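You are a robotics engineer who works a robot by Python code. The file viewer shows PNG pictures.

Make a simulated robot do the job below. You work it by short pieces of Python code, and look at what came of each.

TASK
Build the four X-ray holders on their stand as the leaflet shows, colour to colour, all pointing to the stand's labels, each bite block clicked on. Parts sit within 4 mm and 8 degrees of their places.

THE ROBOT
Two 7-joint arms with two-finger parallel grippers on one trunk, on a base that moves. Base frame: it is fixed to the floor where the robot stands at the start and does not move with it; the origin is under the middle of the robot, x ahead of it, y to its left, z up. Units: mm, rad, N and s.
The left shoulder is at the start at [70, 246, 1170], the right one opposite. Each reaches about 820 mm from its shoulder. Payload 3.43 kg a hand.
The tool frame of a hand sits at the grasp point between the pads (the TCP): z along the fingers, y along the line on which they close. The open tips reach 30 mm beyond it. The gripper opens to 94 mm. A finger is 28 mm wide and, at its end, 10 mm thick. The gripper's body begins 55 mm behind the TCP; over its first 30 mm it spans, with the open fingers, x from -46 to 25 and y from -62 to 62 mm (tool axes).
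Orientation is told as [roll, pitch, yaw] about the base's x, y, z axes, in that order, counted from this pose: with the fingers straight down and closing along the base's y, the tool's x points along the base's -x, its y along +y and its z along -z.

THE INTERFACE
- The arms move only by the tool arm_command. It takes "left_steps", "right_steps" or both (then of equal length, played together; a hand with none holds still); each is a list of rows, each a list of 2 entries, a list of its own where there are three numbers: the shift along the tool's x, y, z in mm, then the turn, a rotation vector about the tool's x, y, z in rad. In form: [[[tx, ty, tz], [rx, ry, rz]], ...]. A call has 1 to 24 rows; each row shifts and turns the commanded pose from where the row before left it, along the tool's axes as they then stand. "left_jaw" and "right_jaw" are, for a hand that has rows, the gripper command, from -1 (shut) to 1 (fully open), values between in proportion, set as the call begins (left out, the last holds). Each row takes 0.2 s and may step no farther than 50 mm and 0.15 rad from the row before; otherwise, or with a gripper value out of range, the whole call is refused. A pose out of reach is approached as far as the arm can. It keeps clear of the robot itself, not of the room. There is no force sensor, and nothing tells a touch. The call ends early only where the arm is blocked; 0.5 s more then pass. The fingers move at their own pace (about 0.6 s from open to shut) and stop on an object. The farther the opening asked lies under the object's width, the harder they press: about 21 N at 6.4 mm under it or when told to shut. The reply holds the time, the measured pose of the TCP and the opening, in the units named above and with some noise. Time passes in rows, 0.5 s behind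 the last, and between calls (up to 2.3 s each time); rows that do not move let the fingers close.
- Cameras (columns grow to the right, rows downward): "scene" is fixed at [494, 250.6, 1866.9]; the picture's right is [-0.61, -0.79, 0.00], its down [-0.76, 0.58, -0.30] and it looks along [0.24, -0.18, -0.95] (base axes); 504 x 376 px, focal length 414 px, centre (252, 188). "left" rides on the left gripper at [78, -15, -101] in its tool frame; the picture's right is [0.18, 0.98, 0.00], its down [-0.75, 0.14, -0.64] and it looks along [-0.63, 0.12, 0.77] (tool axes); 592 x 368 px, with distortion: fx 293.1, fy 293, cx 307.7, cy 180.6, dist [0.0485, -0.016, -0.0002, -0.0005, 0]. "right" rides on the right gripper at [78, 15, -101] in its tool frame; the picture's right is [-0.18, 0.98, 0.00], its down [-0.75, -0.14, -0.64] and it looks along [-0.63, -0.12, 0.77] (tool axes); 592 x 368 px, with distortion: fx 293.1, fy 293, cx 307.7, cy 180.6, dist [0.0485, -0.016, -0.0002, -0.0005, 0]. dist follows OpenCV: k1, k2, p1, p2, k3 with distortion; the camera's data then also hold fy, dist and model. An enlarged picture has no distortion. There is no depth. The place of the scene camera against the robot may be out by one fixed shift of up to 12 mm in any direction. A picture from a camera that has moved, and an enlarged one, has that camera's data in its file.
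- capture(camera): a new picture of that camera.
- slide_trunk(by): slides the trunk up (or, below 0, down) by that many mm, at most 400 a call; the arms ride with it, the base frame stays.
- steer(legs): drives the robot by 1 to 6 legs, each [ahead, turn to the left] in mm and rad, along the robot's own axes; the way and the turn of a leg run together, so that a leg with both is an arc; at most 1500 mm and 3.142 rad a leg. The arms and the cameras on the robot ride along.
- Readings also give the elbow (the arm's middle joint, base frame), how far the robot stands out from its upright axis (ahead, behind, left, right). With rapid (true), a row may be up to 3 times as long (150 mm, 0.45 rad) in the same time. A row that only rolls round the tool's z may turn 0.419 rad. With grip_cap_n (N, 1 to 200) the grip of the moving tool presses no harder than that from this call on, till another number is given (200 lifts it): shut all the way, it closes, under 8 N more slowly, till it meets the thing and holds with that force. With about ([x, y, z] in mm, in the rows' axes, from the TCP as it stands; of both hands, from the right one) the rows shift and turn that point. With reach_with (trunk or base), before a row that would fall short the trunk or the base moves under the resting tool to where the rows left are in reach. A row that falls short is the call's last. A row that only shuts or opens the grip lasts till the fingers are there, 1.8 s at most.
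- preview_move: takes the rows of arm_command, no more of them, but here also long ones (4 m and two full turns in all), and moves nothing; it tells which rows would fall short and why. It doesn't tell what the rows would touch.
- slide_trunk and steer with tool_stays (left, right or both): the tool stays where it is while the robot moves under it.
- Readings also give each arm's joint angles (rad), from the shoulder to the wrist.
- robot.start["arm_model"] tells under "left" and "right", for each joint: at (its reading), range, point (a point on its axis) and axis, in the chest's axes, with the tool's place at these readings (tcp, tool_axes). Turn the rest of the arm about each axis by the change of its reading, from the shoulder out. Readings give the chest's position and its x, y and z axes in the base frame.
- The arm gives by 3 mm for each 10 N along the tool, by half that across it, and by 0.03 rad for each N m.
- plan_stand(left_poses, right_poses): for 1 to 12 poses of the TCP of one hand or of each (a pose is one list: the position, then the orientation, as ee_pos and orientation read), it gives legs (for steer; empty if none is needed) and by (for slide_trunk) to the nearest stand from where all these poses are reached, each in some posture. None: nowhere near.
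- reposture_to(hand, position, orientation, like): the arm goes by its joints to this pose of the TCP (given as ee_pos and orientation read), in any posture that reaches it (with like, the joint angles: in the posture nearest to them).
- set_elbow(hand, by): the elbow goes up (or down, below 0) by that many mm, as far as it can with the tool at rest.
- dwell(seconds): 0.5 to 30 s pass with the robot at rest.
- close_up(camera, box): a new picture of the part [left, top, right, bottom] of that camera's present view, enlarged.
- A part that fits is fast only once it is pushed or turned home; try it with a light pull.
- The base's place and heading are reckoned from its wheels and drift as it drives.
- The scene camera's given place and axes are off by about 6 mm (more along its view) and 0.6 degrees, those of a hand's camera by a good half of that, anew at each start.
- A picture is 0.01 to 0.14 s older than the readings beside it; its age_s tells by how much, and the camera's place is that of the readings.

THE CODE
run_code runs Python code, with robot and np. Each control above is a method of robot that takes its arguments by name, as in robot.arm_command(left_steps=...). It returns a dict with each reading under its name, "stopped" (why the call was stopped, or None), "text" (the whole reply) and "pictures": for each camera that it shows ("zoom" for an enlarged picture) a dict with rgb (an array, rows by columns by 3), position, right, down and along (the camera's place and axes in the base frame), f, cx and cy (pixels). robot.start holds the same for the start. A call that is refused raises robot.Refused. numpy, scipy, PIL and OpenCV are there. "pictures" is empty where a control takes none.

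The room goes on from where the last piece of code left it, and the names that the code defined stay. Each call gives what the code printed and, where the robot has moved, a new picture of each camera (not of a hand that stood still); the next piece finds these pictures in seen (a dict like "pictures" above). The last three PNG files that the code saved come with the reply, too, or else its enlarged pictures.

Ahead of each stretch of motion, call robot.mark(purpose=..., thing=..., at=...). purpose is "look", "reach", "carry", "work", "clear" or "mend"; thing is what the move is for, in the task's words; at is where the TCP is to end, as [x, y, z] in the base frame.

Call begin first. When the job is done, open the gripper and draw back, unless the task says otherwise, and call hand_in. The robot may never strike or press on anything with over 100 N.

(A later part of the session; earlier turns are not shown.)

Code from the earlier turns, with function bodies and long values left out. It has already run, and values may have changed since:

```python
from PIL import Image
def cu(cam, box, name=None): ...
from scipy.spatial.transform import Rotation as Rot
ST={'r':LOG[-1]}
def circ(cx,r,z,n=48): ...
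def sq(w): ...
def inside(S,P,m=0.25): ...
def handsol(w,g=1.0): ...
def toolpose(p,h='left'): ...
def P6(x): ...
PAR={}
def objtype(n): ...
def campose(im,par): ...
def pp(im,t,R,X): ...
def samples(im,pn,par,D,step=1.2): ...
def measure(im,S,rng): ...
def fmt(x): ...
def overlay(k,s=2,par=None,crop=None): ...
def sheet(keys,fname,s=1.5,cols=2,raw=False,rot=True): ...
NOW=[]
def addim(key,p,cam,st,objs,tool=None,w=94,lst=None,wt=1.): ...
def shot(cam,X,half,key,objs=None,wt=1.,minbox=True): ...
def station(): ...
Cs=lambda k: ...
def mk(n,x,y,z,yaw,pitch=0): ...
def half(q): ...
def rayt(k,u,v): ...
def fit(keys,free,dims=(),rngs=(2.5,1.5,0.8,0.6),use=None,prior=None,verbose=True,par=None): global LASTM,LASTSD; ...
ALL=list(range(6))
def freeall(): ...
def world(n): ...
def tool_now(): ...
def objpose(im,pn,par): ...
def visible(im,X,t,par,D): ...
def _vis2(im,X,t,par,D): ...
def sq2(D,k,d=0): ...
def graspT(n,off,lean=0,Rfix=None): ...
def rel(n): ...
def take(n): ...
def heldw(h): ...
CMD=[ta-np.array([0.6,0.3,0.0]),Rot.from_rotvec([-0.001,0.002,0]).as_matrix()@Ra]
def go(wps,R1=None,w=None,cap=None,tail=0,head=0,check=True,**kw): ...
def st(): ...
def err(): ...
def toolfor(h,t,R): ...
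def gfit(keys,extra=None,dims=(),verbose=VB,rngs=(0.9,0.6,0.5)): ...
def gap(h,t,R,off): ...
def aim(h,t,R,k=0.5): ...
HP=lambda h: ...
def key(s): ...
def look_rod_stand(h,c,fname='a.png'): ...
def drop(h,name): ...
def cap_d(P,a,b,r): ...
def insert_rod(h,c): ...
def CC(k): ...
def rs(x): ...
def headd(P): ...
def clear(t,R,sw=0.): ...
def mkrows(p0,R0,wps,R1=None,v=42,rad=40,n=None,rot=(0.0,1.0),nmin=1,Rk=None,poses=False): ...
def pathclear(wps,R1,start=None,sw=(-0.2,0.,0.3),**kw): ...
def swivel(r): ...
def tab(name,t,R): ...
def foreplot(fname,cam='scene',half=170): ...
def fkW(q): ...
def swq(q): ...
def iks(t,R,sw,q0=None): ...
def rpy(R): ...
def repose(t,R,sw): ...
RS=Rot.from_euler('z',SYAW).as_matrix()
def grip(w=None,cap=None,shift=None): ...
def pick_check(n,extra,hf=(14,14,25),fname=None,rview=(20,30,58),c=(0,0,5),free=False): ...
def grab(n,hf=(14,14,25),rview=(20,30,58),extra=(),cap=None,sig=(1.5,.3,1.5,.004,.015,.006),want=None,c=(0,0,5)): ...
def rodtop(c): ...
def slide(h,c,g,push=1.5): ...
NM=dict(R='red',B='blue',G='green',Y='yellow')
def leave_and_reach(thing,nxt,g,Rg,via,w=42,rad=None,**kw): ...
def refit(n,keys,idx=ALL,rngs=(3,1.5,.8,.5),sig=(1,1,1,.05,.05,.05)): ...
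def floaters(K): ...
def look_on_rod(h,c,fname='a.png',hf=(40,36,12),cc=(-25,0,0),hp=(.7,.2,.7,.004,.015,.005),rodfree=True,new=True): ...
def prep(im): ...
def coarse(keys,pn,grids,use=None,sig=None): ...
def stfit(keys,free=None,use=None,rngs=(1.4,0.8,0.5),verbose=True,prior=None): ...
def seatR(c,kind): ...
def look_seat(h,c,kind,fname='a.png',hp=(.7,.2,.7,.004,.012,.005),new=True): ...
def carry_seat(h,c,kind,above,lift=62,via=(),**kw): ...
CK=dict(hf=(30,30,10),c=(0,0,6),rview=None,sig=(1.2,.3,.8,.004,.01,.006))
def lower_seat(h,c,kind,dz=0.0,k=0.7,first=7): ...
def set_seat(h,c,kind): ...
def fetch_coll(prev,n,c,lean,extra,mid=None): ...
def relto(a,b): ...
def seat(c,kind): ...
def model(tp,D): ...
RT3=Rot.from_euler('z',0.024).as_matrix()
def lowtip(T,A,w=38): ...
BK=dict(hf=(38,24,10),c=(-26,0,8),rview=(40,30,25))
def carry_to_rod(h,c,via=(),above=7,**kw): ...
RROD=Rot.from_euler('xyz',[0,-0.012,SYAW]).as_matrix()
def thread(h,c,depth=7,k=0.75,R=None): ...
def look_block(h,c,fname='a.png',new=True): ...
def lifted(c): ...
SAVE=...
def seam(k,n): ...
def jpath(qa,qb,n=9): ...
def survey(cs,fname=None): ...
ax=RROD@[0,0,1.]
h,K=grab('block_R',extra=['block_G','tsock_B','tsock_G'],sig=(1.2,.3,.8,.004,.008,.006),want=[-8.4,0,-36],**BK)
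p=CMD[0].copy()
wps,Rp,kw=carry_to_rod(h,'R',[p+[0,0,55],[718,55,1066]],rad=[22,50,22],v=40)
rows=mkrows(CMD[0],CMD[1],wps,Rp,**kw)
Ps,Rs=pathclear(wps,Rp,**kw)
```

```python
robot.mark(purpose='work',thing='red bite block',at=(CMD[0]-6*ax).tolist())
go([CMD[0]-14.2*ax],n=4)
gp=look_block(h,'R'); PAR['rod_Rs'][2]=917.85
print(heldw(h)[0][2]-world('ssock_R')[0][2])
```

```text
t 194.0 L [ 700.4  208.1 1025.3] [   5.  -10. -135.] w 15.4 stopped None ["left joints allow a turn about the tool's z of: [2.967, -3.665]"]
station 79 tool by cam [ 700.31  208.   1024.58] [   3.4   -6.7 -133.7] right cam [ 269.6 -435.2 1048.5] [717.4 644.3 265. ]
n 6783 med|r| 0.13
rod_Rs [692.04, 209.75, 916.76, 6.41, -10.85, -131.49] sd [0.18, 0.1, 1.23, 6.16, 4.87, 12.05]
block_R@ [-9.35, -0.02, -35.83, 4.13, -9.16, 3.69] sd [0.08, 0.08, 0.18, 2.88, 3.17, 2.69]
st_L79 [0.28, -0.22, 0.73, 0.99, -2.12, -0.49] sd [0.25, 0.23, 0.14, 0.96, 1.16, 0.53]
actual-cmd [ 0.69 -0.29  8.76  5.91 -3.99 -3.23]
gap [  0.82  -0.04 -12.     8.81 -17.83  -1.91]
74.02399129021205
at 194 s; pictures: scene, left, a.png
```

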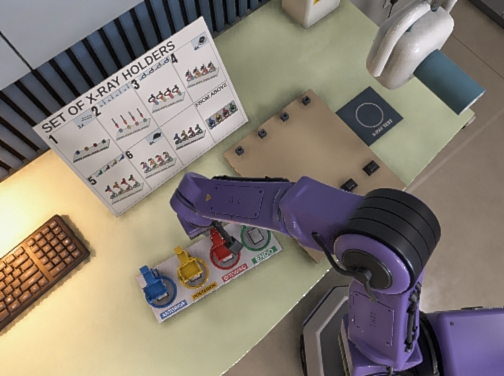

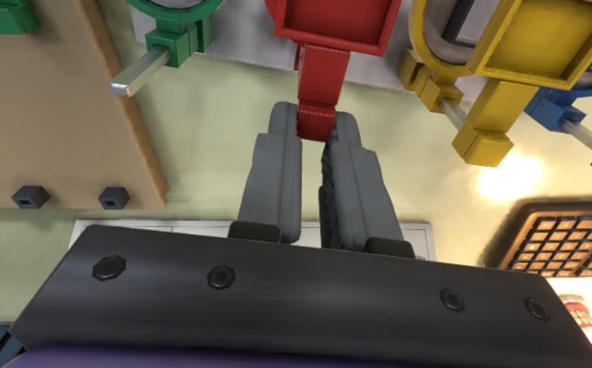

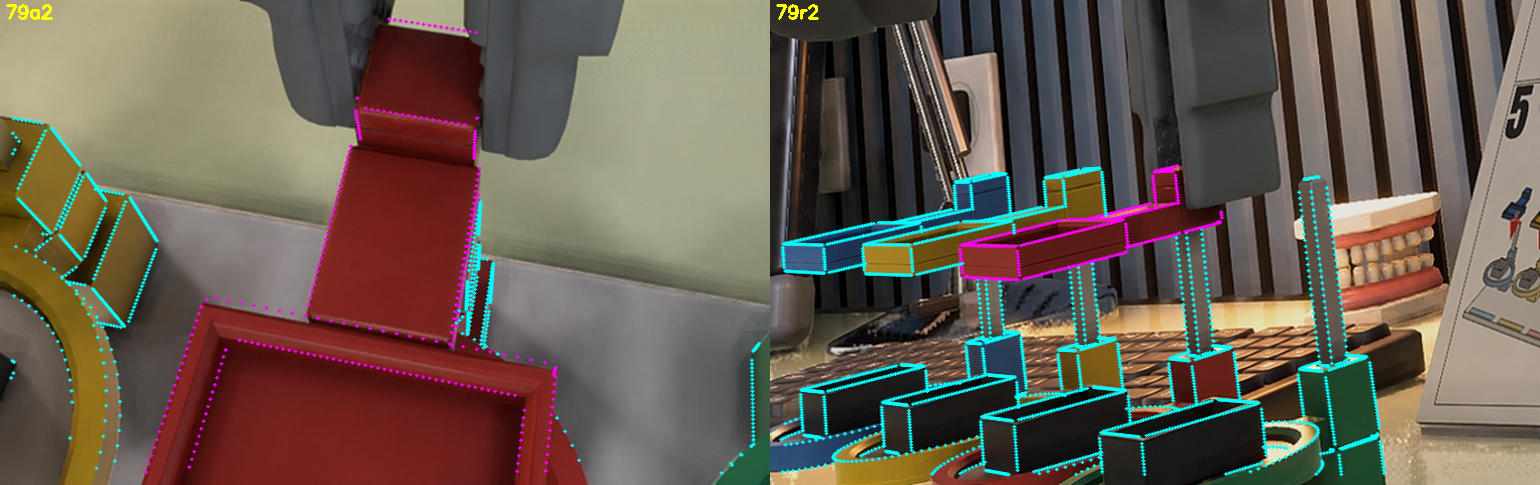

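```python
def pull(h,c,up=13):
    SAVE.update({n:PAR[n].copy() for n in('ring_%ss'%c,'coll_%ss'%c,'rod_%ss'%c)})
    z0=heldw(h)[0][2]
    go([CMD[0]+up*ax],n=3)
    st(); p=heldw(h)[0]
    K=[shot('right',np.r_[p[:2]+[-15,0],955],[35,30,68],key('r'),wt=.6),shot('right',p+[-12,0,0],[25,20,22],key('r2'),wt=.8)]
    stfit([key('r')],use=[o_ for o_ in NOW if o_!=h and not o_.endswith(c+'s')],verbose=False)
    print('block rose',heldw(h)[0][2]-z0); lifted(c); err()
    sheet([key('r')],'a.png',s=1.5)
pull(h,'R',12.5)
```

```text
t 194.9 L [ 700.8  207.9 1029. ] [   3.   -5. -132.] w 15.3 stopped None ["left joints allow a turn about the tool's z of: [2.967, -3.665]"]
station 80 tool by cam [ 701.32  209.62 1028.79] [   0.8   -2.2 -133.3] right cam [ 270.8 -434.3 1049.8] [718.8 643.6 262.9]
block rose 3.3543713232413666
ring, collimator lifted by [np.float64(3.5), np.float64(3.5)]
actual-cmd [ 1.36  1.48 -0.44  2.9   2.94 -2.4 ]
at 195 s; pictures: scene, left, a.png
```

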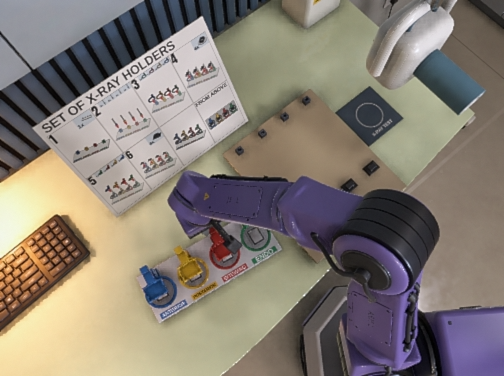

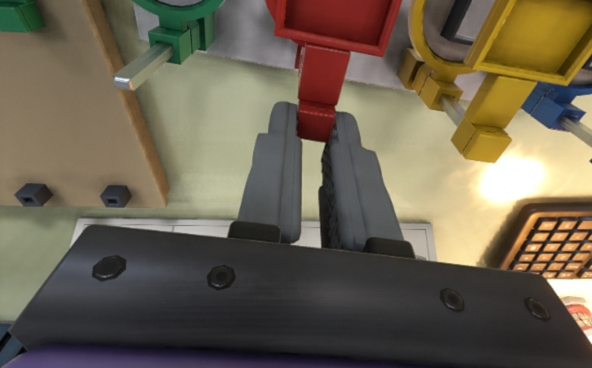

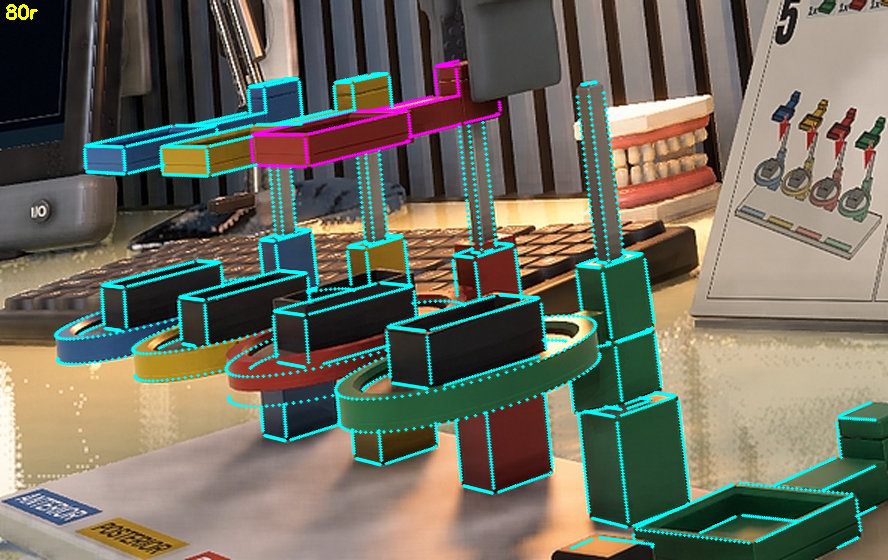

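```python
go([CMD[0]-8.5*ax],n=3)
gp=look_block(h,'R'); PAR['rod_Rs'][2]=917.85
print(heldw(h)[0][2]-world('ssock_R')[0][2]); lifted('R')
g,Rg=graspT('block_G',[9.0,0,6],Rfix=RT3); want=np.array([-9.,0,-36.]); g=g-[0.7,1.0,0]
p=CMD[0].copy(); via=[p+[4,0,43],[712,85,1060],g+[0,0,60]]
kw=dict(rad=[22,45,25],rot=(0.15,0.8),v=36)
rows=mkrows(CMD[0],CMD[1],via+[g],Rg,**kw); print(g,len(rows),robot.preview_move(left_steps=rows)['text'])
Ps,Rs=pathclear(via+[g],Rg,**kw); print(np.round(Ps))
```

```text
t 196.0 L [ 700.8  208.5 1025.3] [   1.   -7. -134.] w 15.3 stopped None ["left joints allow a turn about the tool's z of: [2.967, -3.665]"]
station 81 tool by cam [ 700.23  208.8  1024.88] [   4.8   -7.7 -133.8] right cam [ 269.9 -434.6 1048.6] [717.  646.  261.9]
n 6645 med|r| 0.132
rod_Rs [692.05, 209.68, 916.69, 10.41, -8.93, -130.0] sd [0.18, 0.1, 1.43, 6.19, 4.91, 12.11]
block_R@ [-9.38, 0.05, -35.77, 6.08, -5.79, 2.7] sd [0.07, 0.08, 0.17, 2.8, 3.09, 2.69]
st_L81 [0.48, -1.29, 0.55, -1.32, -1.0, -0.23] sd [0.24, 0.22, 0.13, 0.86, 1.16, 0.54]
actual-cmd [ 0.74 -0.77  4.78  4.76 -4.01 -3.11]
gap [  0.68  -0.07 -11.85   9.64 -14.63  -2.75]
74.0982105865861
ring, collimator lifted by [np.float64(0.0), np.float64(0.25)]
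[689.72  24.5  936.65] 12 every row is in reach
12 rows {'body': 188, 'cam': 227, 'wrist': 189, 'fore': 190, 'reach': 385}
[[ 700.  208. 1021.]
 [ 701.  208. 1026.]
 [ 702.  208. 1043.]
 [ 705.  193. 1063.]
 [ 707.  159. 1062.]
 [ 709.  126. 1061.]
 [ 709.   93. 1054.]
 [ 704.   65. 1038.]
 [ 696.   42. 1015.]
 [ 690.   26.  987.]
 [ 690.   25.  959.]
 [ 690.   25.  942.]
 [ 690.   25.  937.]]
at 196 s; pictures: scene, left, a.png
```

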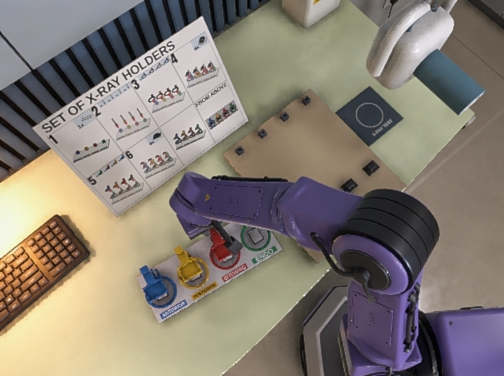

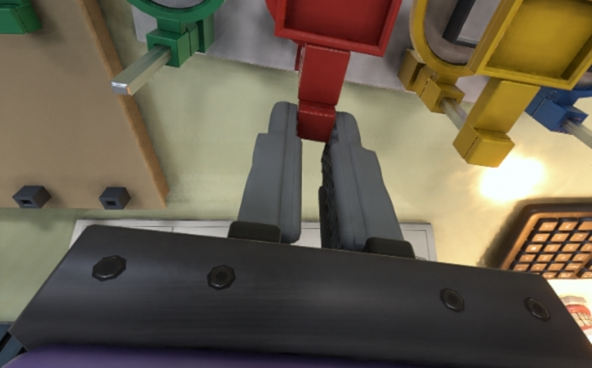

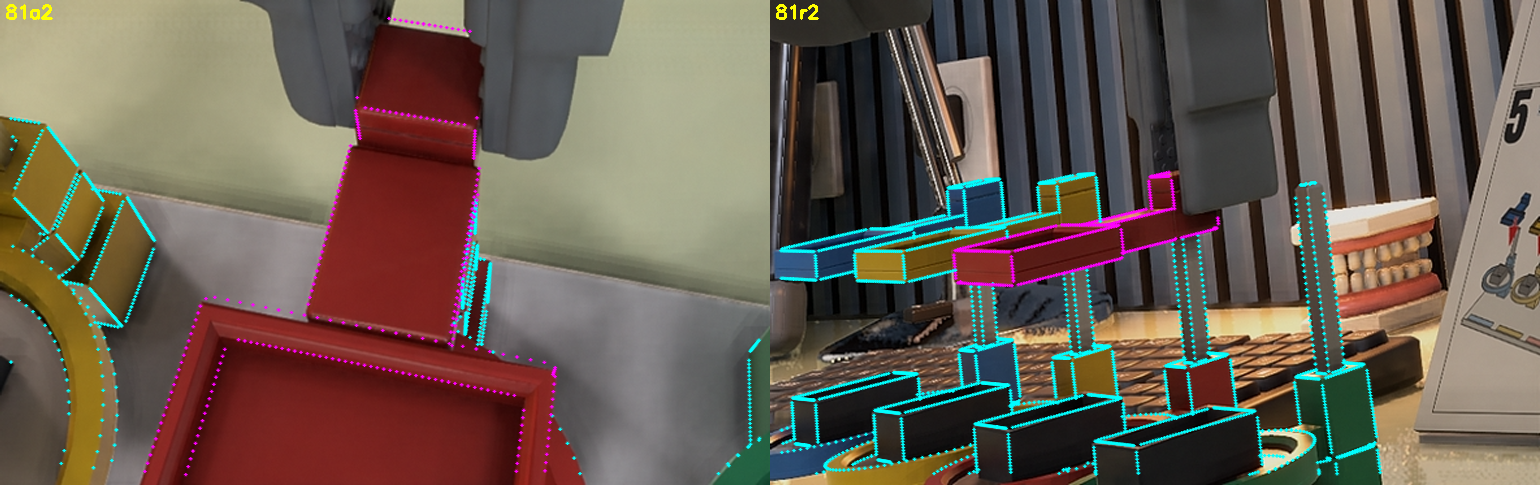

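```python
drop(h,'block_Rs')
leave_and_reach('red bite block','green bite block',g,Rg,via,w=38,**kw)
d,K=pick_check('block_G',['rod_Gs','tsock_B','tsock_G'],fname='a.png',**BK); print(swivel(ST['r']))
```

```text
placed block_Rs [ 691.85  208.74  989.65    9.64  -14.63 -131.35]
t 196.8 L [ 699.5  207.9 1021.1] [   1.   -7. -134.] w 38.3 stopped None ["left joints allow a turn about the tool's z of: [2.967, -3.665]"]
t 199.7 L [688.8  24.6 935.7] [ 2. -1. 24.] w 38.3 stopped None ["left joints allow a turn about the tool's z of: [4.712, -0.873]"]
station 82 tool by cam [688.28  24.41 935.25] [-0.6 -0.8 25. ] right cam [ 270.5 -435.2 1049.1] [718.  644.8 262. ]
actual-cmd [-0.14  0.07 -0.49 -0.14 -1.17  1.62]
part in hand frame [ -8.18   0.93 -35.5    0.16   1.17  -0.76]
(-0.37, array([ 473.,   -1., 1382.]))
at 200 s; pictures: scene, left, a.png
```

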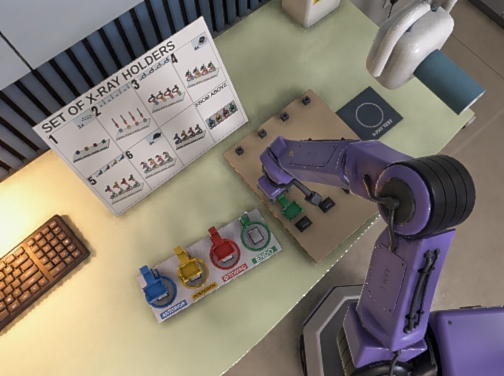

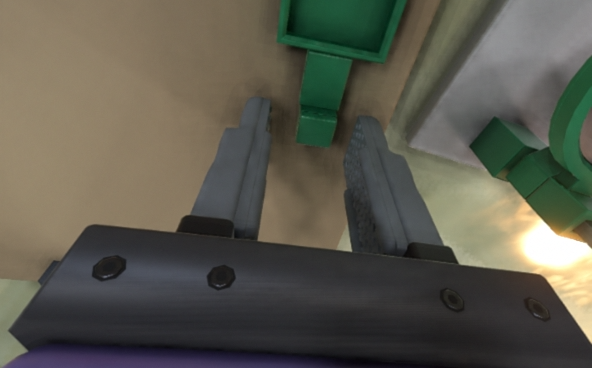

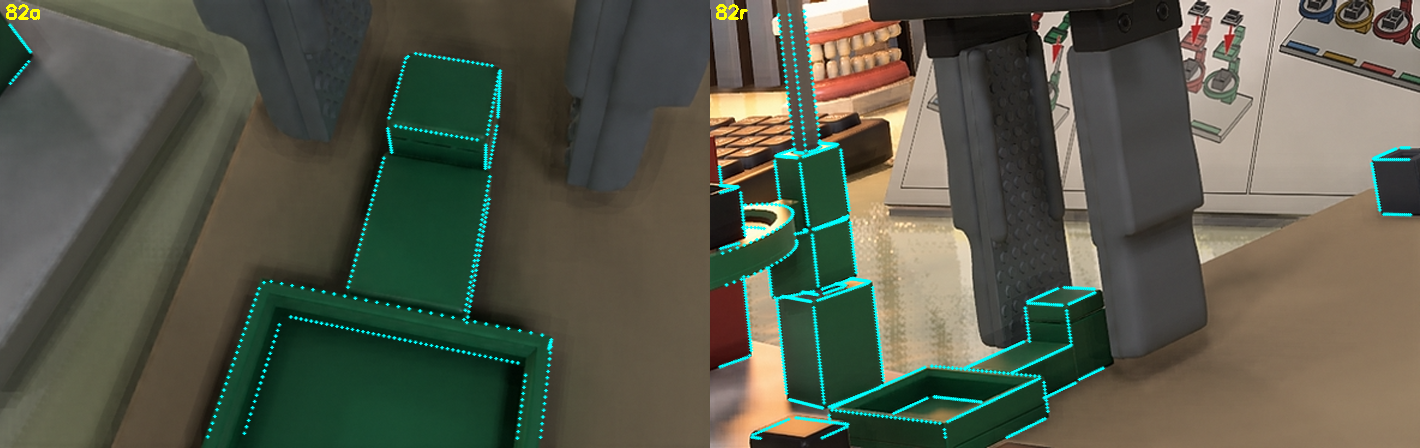

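```python
robot.mark(purpose='carry',thing='green bite block',at=(rodtop('G')[0]+[8,0,23]).tolist())
h,K=grab('block_G',extra=['rod_Gs','tsock_B','tsock_G'],sig=(1.2,.3,.8,.004,.008,.006),want=[-8.4,0,-36],**BK)
print(ST['r']['left_width'])
sheet([K[0],K[-1]],'a.png',s=1.2)
p=CMD[0].copy()
wps,Rp,kw=carry_to_rod(h,'G',[p+[0,0,70],[690,60,1066]],rad=[30,28,18],v=34)
rows=mkrows(CMD[0],CMD[1],wps,Rp,**kw)
print(len(rows)); print(robot.preview_move(left_steps=rows)['text'])
Ps,Rs=pathclear(wps,Rp,**kw); print(np.round(Ps))
```

```text
t 200.7 L [689.4  25.1 934.4] [ 2. -1. 24.] w 15.6 stopped None ["left joints allow a turn about the tool's z of: [4.712, -1.047]"]
station 83 tool by cam [689.55  26.16 936.77] [ 1.5 -0.7 25.5] right cam [ 270.6 -435.3 1049. ] [718.  644.9 261.9]
n 1244 med|r| 0.122
block_G@ [-7.83, 0.24, -35.31, 0.38, 0.3, -8.42] sd [0.12, 0.13, 0.25, 3.27, 4.28, 3.86]
actual-cmd [ 0.62 -0.33 -0.54  1.15 -0.76  1.23]
15.6
9
every row is in reach
9 rows {'body': 184, 'cam': 228, 'wrist': 190, 'fore': 190, 'reach': 377}
[[ 690.   25.  937.]
 [ 690.   25.  944.]
 [ 690.   25.  965.]
 [ 690.   27.  996.]
 [ 690.   37. 1026.]
 [ 690.   54. 1053.]
 [ 689.   82. 1065.]
 [ 688.  114. 1065.]
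 [ 688.  128. 1052.]
 [ 688.  129. 1045.]]
at 201 s; pictures: scene, left, a.png
```

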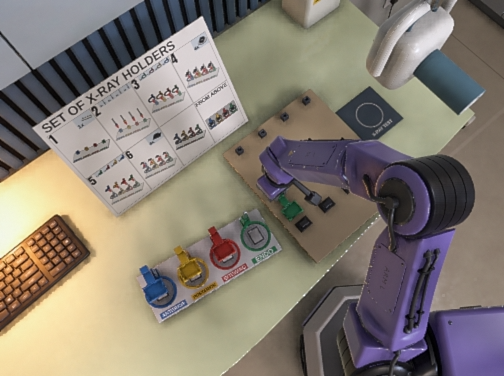

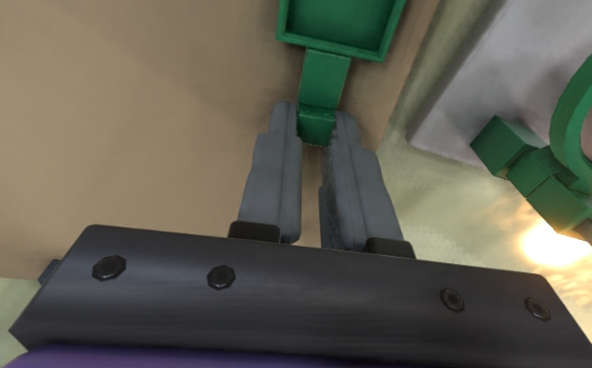

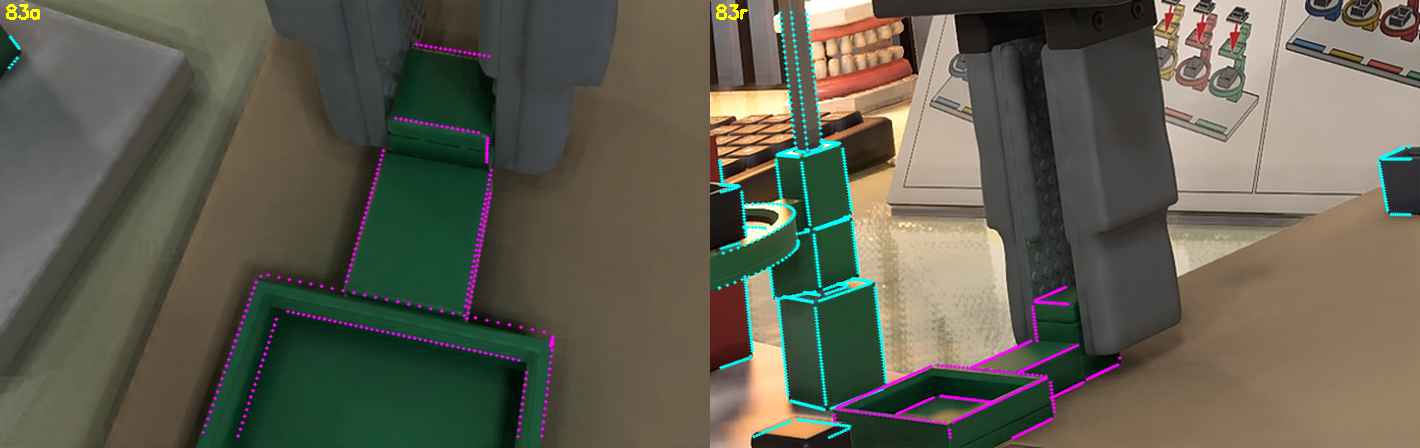

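```python
go(wps,Rp,**kw)
gp=look_block(h,'G')
print(swivel(ST['r']))
```

```text
t 202.9 L [ 687.  129. 1044.] [   2.  -10. -118.] w 15.6 stopped None ["left joints allow a turn about the tool's z of: [3.142, -1.571]"]
station 84 tool by cam [ 686.76  130.05 1045.6 ] [   2.9  -12.  -117.9] right cam [ 270.6 -435.4 1048.9] [718.1 644.6 262.2]
n 6510 med|r| 0.137
rod_Gs [681.74, 129.81, 917.49, 0.88, -11.24, -130.53] sd [0.17, 0.12, 0.21, 6.53, 4.51, 13.61]
block_G@ [-7.72, 0.14, -35.46, 1.37, -1.09, -11.09] sd [0.09, 0.1, 0.21, 2.89, 3.22, 2.9]
st_L84 [0.11, -0.3, 0.2, -1.05, -0.32, 1.17] sd [0.27, 0.21, 0.21, 0.87, 1.11, 0.53]
actual-cmd [-1.05  1.16  1.15  2.   -0.4   3.46]
gap [ -1.22   0.78   7.97   3.44 -13.53   0.76]
(-0.3, array([ 424.,   60., 1435.]))
at 203 s; pictures: scene, left, a.png
```

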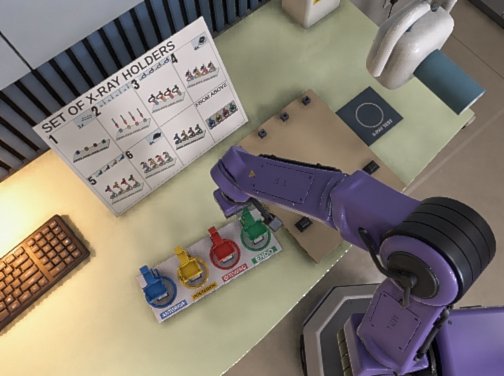

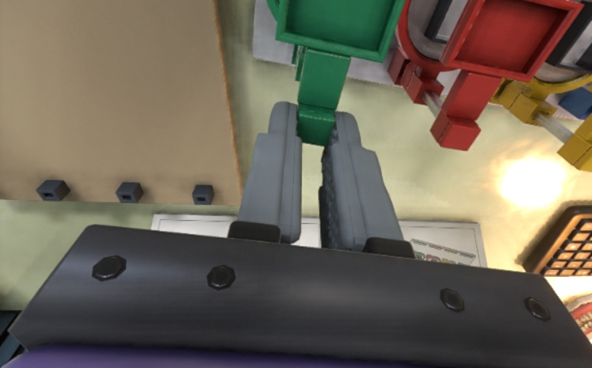

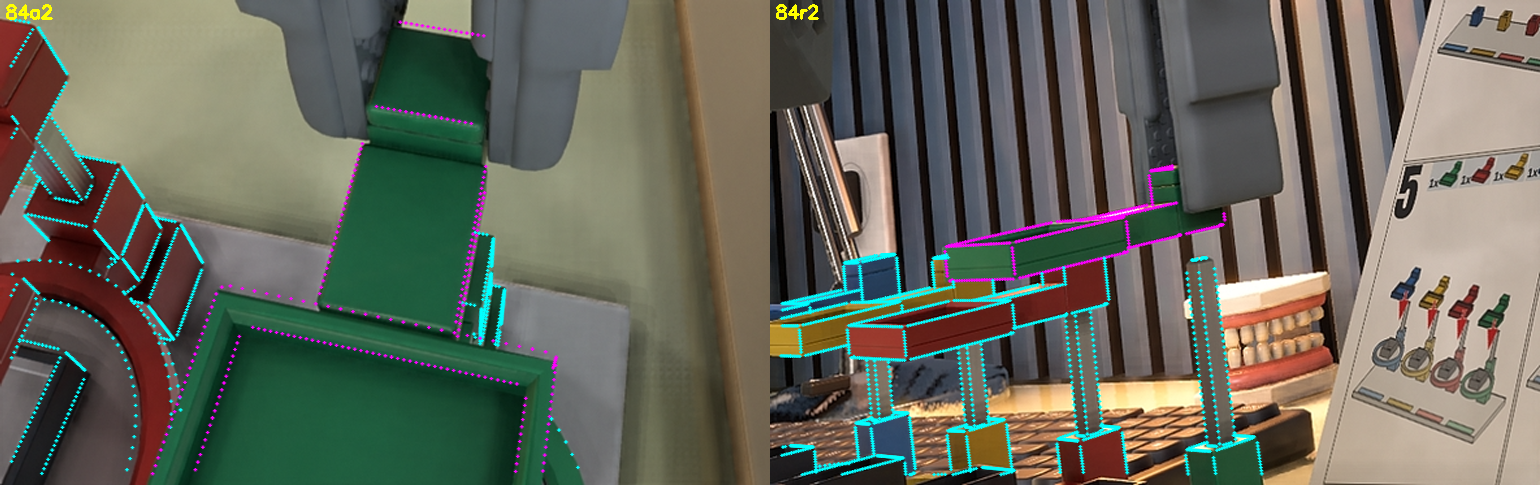

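```python
x0=PAR[h].copy()
KK=[key('a'),key('a2'),key('r2')]
PAR[h][3:]=[0.002,-0.002,0.003]; PAR[h][1]=-0.05
d=coarse(KK,h,{0:np.arange(-1.5,1.1,.25),2:np.arange(-1,1.1,.25),5:np.arange(-.02,.011,.005)},use=[h]); print(d, fmt(PAR[h]))
fit(KK,{h:ALL},prior={h:(PAR[h].copy(),[.7,.2,.7,.004,.01,.008])},rngs=(.5,.35),verbose=[h],use=[h])
sheet([key('a'),key('a2')],'a.png',s=1.5)
```

```text
[-0.75  0.   -0.25  0.    0.   -0.02] [ -8.47  -0.05 -35.71   2.    -2.   -17.  ]
n 515 med|r| 0.158
block_G@ [-8.49, -0.05, -35.49, 1.76, -0.82, -15.97] sd [0.09, 0.09, 0.13, 3.04, 3.09, 3.22]
at 203 s; pictures: a.png
```

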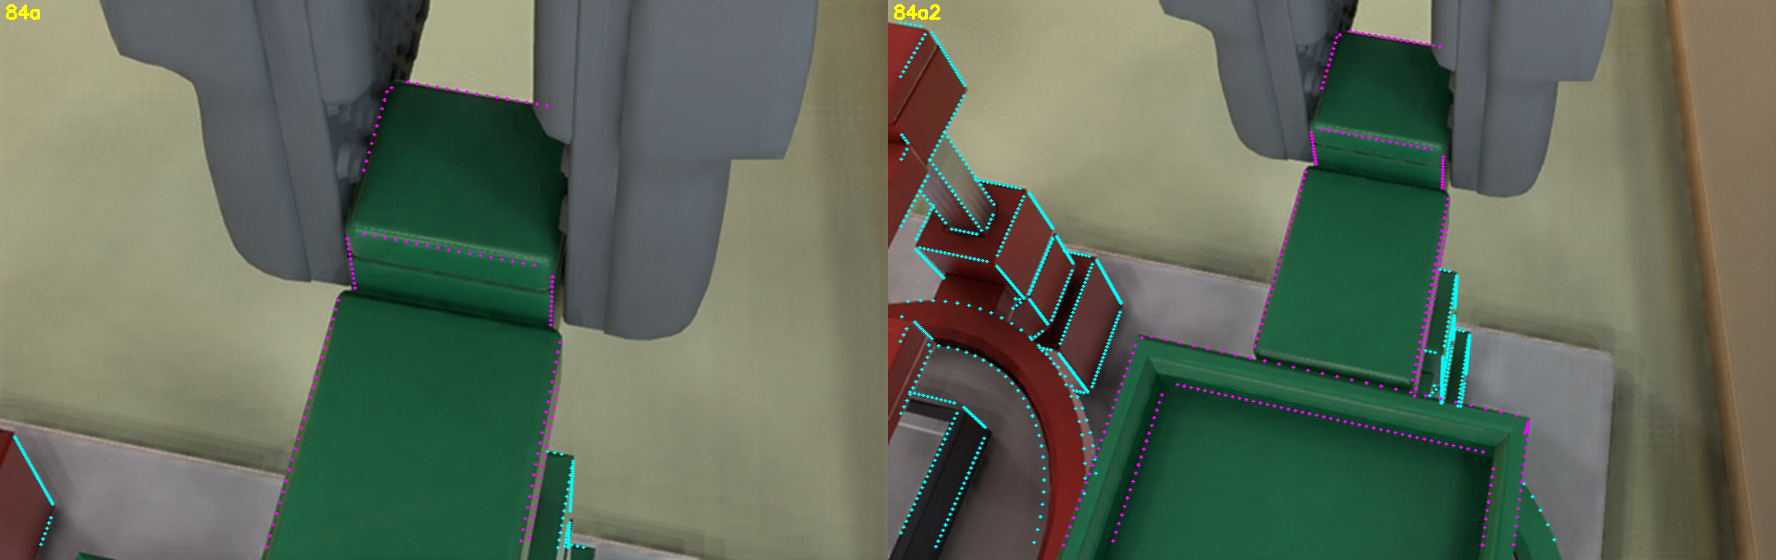

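```python
gap(h,rodtop('G')[0],RS,[0,0,0])
thread(h,'G',depth=7.5,k=0.7,R=RROD)
gp=look_block(h,'G'); PAR['rod_Gs'][2]=917.6
print(heldw(h)[0][2]-world('ssock_G')[0][2])
```

```text
gap [ -1.99   0.58   7.93   3.89 -13.24  -4.12]
t 204.3 L [ 689.7  129.2 1029.3] [   0.  -12. -118.] w 15.6 stopped None ["left joints allow a turn about the tool's z of: [3.142, -1.745]"]
station 85 tool by cam [ 689.91  128.19 1029.14] [   0.6  -12.9 -116.9] right cam [ 270.6 -435.2 1049. ] [718.  644.8 261.9]
n 6652 med|r| 0.133
rod_Gs [681.76, 129.52, 917.55, 3.01, -3.97, -125.71] sd [0.16, 0.1, 0.2, 6.05, 4.63, 11.82]
block_G@ [-8.56, -0.11, -35.28, 1.21, -2.54, -16.99] sd [0.1, 0.08, 0.2, 2.82, 2.93, 2.52]
st_L85 [-0.06, -0.08, 0.79, 0.18, -0.55, 0.58] sd [0.25, 0.2, 0.2, 0.86, 1.12, 0.51]
actual-cmd [ 0.24 -0.    0.39  2.14 -2.67 -1.27]
gap [  0.51  -0.21  -7.77   2.27 -15.99  -4.73]
79.0399212802024
at 204 s; pictures: scene, left, a.png
```

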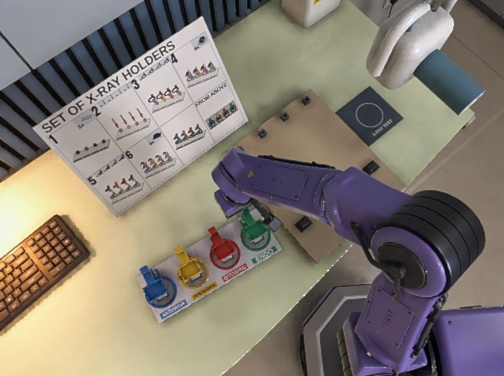

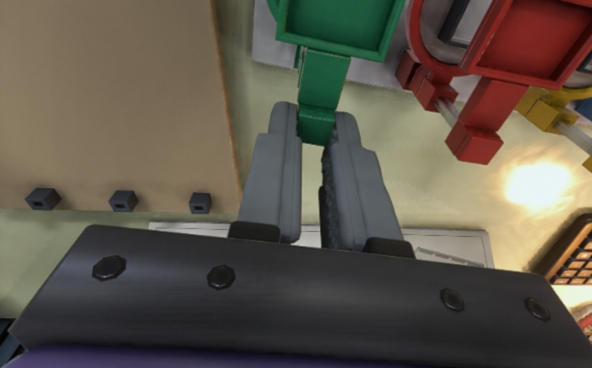

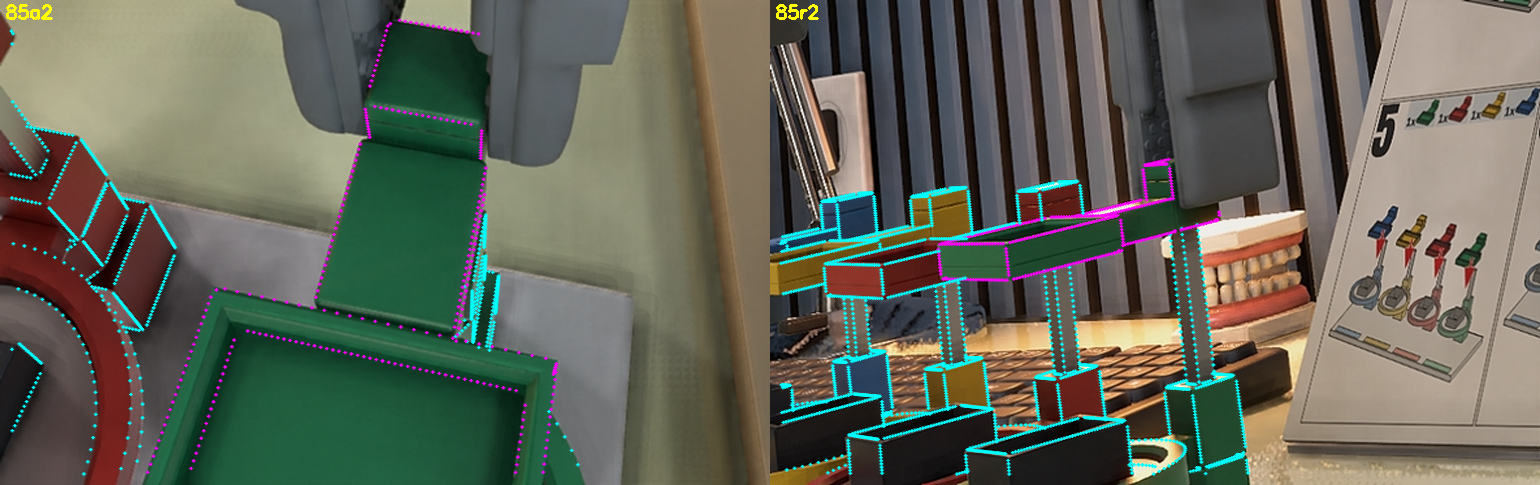

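```python
robot.mark(purpose='work',thing='green bite block',at=(CMD[0]-5*ax).tolist())
go([CMD[0]-13.4*ax],n=4)
gp=look_block(h,'G'); PAR['rod_Gs'][2]=917.6
print(heldw(h)[0][2]-world('ssock_G')[0][2])
```

```text
t 205.4 L [ 688.4  128.6 1024.7] [   6.  -12. -119.] w 15.6 stopped None ["left joints allow a turn about the tool's z of: [3.316, -1.92]"]
station 86 tool by cam [ 689.12  128.62 1023.97] [   4.6  -12.5 -117.9] right cam [ 268.2 -435.3 1048.3] [717.3 644.7 264.2]
n 6771 med|r| 0.137
rod_Gs [681.67, 129.45, 917.42, 4.87, -10.93, -121.77] sd [0.16, 0.09, 0.19, 5.91, 4.64, 11.39]
block_G@ [-8.64, -0.16, -35.18, 4.43, -0.82, -17.45] sd [0.1, 0.08, 0.19, 2.76, 2.98, 2.48]
st_L86 [-0.22, -0.7, 0.83, -0.12, -0.76, 0.81] sd [0.24, 0.2, 0.2, 0.89, 1.11, 0.54]
actual-cmd [-0.85 -0.19  8.67  5.91 -2.92 -2.  ]
gap [  0.19  -0.19 -12.67   9.27 -14.01  -5.97]
74.0096018122083
at 205 s; pictures: scene, left, a.png
```

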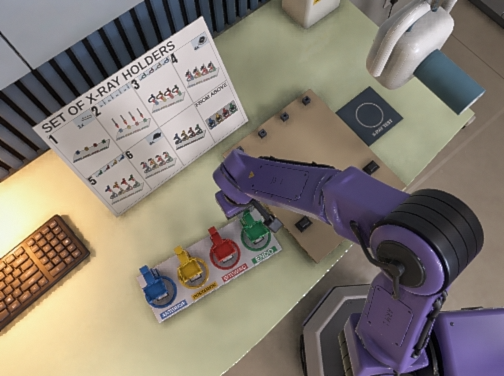

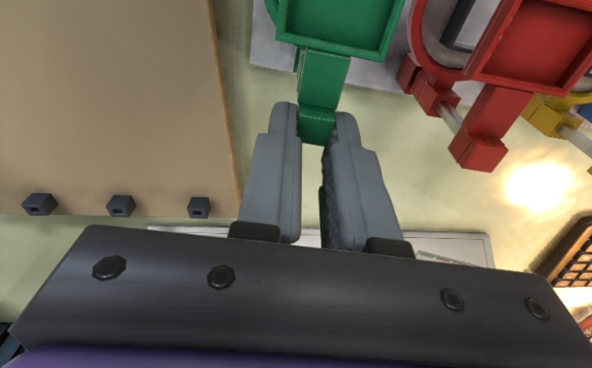

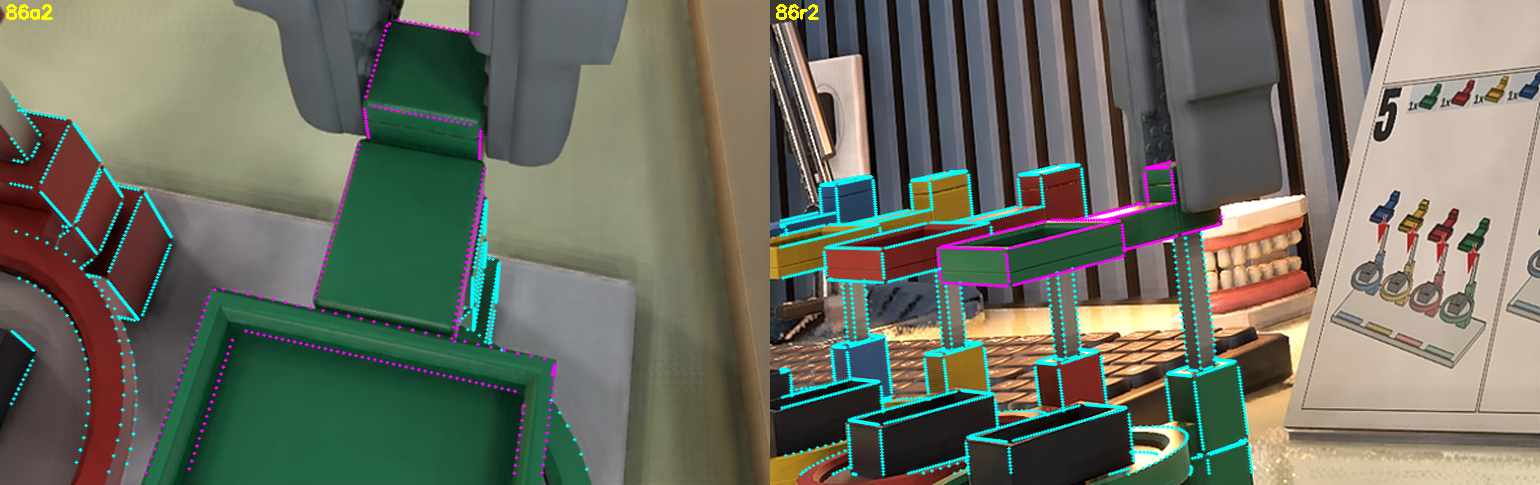

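```python
pull(h,'G',12.5)
print(CK,NM); print([ (n,fmt(PAR[n])) for n in NOW if n.startswith('sens')])
```

```text
t 206.4 L [ 690.1  127.6 1028.3] [   2.   -7. -117.] w 15.5 stopped None ["left joints allow a turn about the tool's z of: [3.142, -1.745]"]
station 87 tool by cam [ 689.61  128.27 1028.81] [   4.5   -9.4 -117.5] right cam [ 270.4 -434.7 1048.4] [717.7 645.2 262.1]
block rose 3.9878418487473937
ring, collimator lifted by [np.float64(3.75), np.float64(3.5)]
actual-cmd [-0.07  0.09  0.13  6.25  0.97 -2.43]
{'hf': (30, 30, 10), 'c': (0, 0, 6), 'rview': None, 'sig': (1.2, 0.3, 0.8, 0.004, 0.01, 0.006)} {'R': 'red', 'B': 'blue', 'G': 'green', 'Y': 'yellow'}
[('sens_1', array([592.89,  22.81, 902.  ,   0.  ,   0.  ,  24.57])), ('sens_2', array([594.42, -51.93, 902.  ,   0.  ,   0.  ,  23.28])), ('sens_3', array([ 596.02, -126.86,  902.  ,    0.  ,    0.  ,   26.79])), ('sens_4', array([ 597.63, -201.79,  902.  ,    0.  ,    0.  ,   26.05]))]
at 206 s; pictures: scene, left, a.png
```

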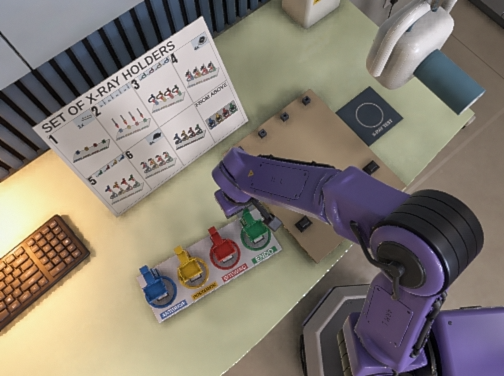

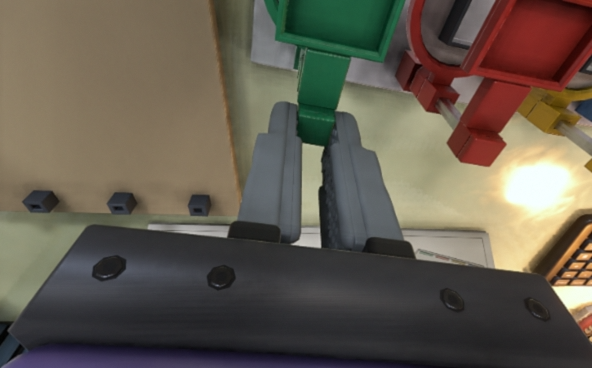

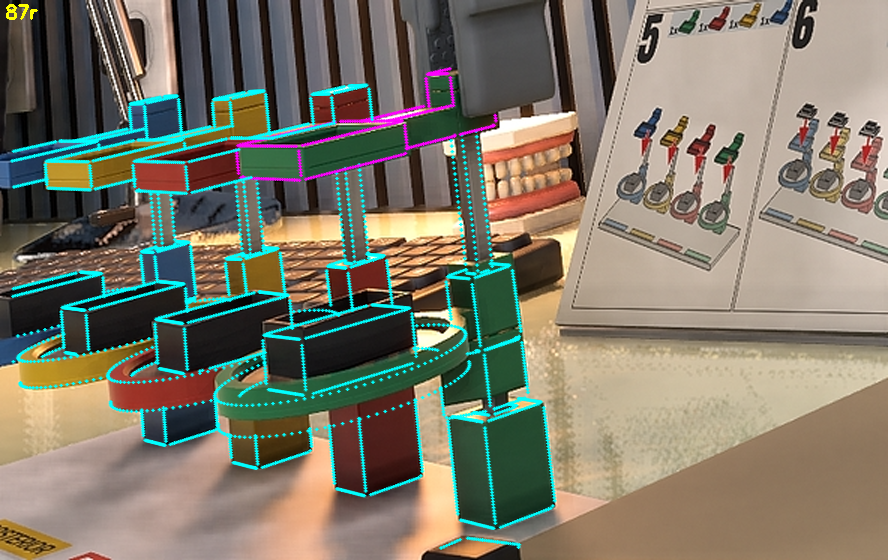

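```python
go([CMD[0]-8.5*ax],n=3)
gp=look_block(h,'G',fname=None); PAR['rod_Gs'][2]=917.6
print(heldw(h)[0][2]-world('ssock_G')[0][2]); lifted('G')
for n in ['sens_1','sens_2','sens_3','sens_4']: print(n,world(n)[0], Rot.from_matrix(world(n)[1]).as_euler('xyz'))
K=[shot('right',world(n)[0]+[0,0,7],[22,26,12],key('s'+n[-1]),wt=.6) for n in ['sens_1','sens_2','sens_3']]+[shot('scene',world(n)[0]+[0,0,7],[30,30,12],key('t'+n[-1]),wt=.6) for n in ['sens_1','sens_2','sens_3','sens_4']]
K=[k for k in K if k]; print(K)
sheet(K[:4],'a.png',s=1.0)
```

```text
t 207.2 L [ 688.3  128.2 1024.2] [   2.  -13. -118.] w 15.5 stopped None ["left joints allow a turn about the tool's z of: [3.316, -1.745]"]
station 88 tool by cam [ 686.92  128.22 1024.21] [   2.2  -14.7 -118.2] right cam [ 269.  -434.7 1048.7] [718.8 643.2 263.7]
n 6815 med|r| 0.138
rod_Gs [681.76, 129.75, 917.45, 4.77, -6.66, -112.37] sd [0.16, 0.11, 0.19, 6.3, 4.81, 12.12]
block_G@ [-8.75, -0.19, -35.19, 6.19, 7.15, -16.45] sd [0.1, 0.08, 0.19, 2.73, 3.1, 2.52]
st_L88 [2.14, -0.31, 0.73, -0.19, -1.16, 1.21] sd [0.25, 0.2, 0.2, 0.91, 1.13, 0.57]
actual-cmd [-0.6  -0.17  4.84  3.19 -5.26 -1.95]
gap [ -0.05  -0.58 -12.56   8.63  -8.74  -4.87]
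74.15114170851609
ring, collimator lifted by [np.float64(0.25), np.float64(0.25)]
sens_1 [592.89  22.81 900.65] [0.   0.   0.02]
sens_2 [594.42 -51.93 900.65] [0.   0.   0.02]
sens_3 [ 596.02 -126.86  900.65] [0.   0.   0.03]
sens_4 [ 597.63 -201.79  900.65] [0.   0.   0.03]
out of view 88s3
['88s1', '88s2', '88t1', '88t2', '88t3', '88t4']
at 207 s; pictures: scene, left, a.png
```

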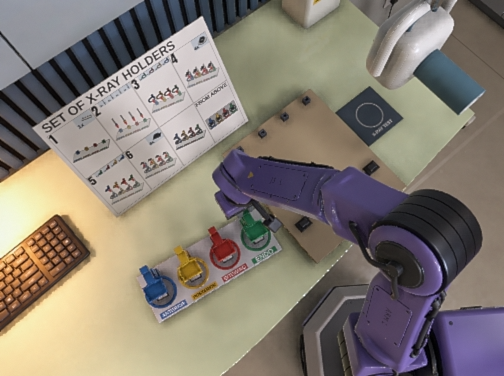

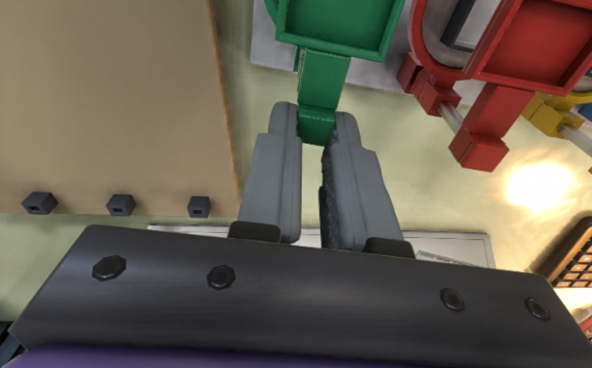

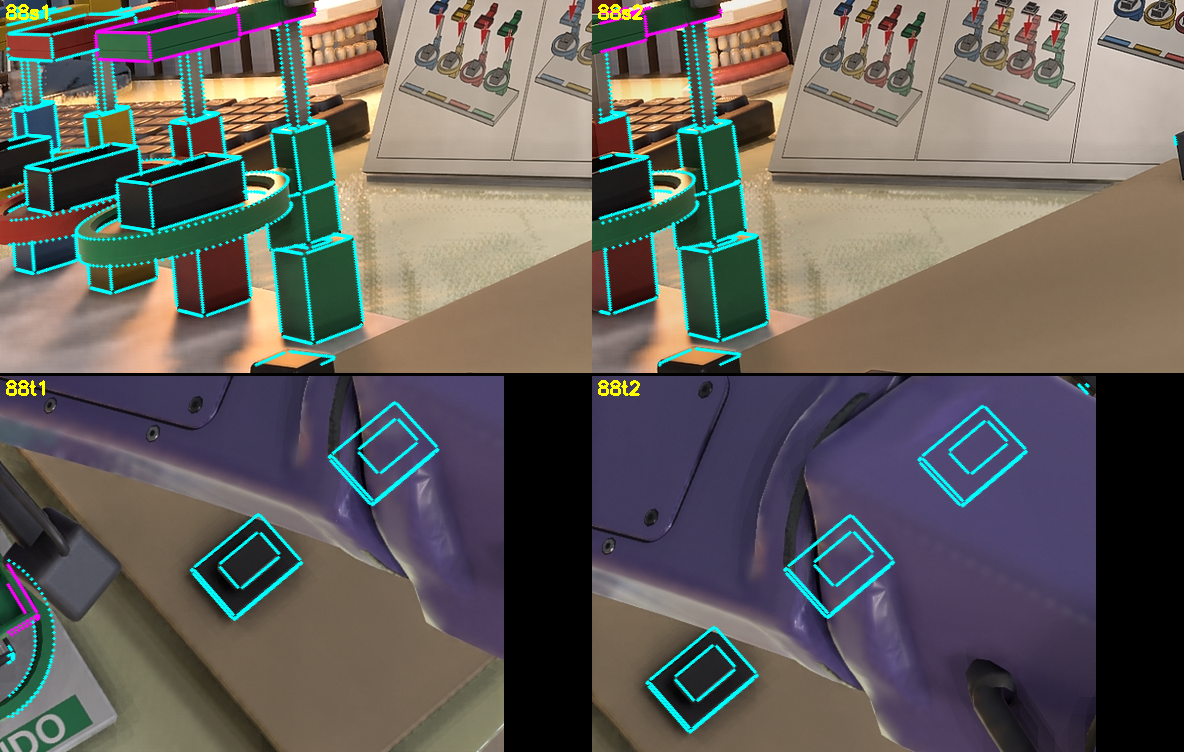

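```python
b=robot.capture(camera='right')['pictures']['right']
Image.fromarray(b['rgb']).resize((1184,736),Image.BICUBIC).save('a.png')
p=cu('scene',[135,95,225,185]); Image.fromarray(p['rgb']).resize((1008,752),Image.BICUBIC).save('b.png')
p=cu('scene',[185,85,255,150]); Image.fromarray(p['rgb']).resize((1008,752),Image.BICUBIC).save('c.png')
```

```text
at 207 s; pictures: a.png, b.png, c.png
```

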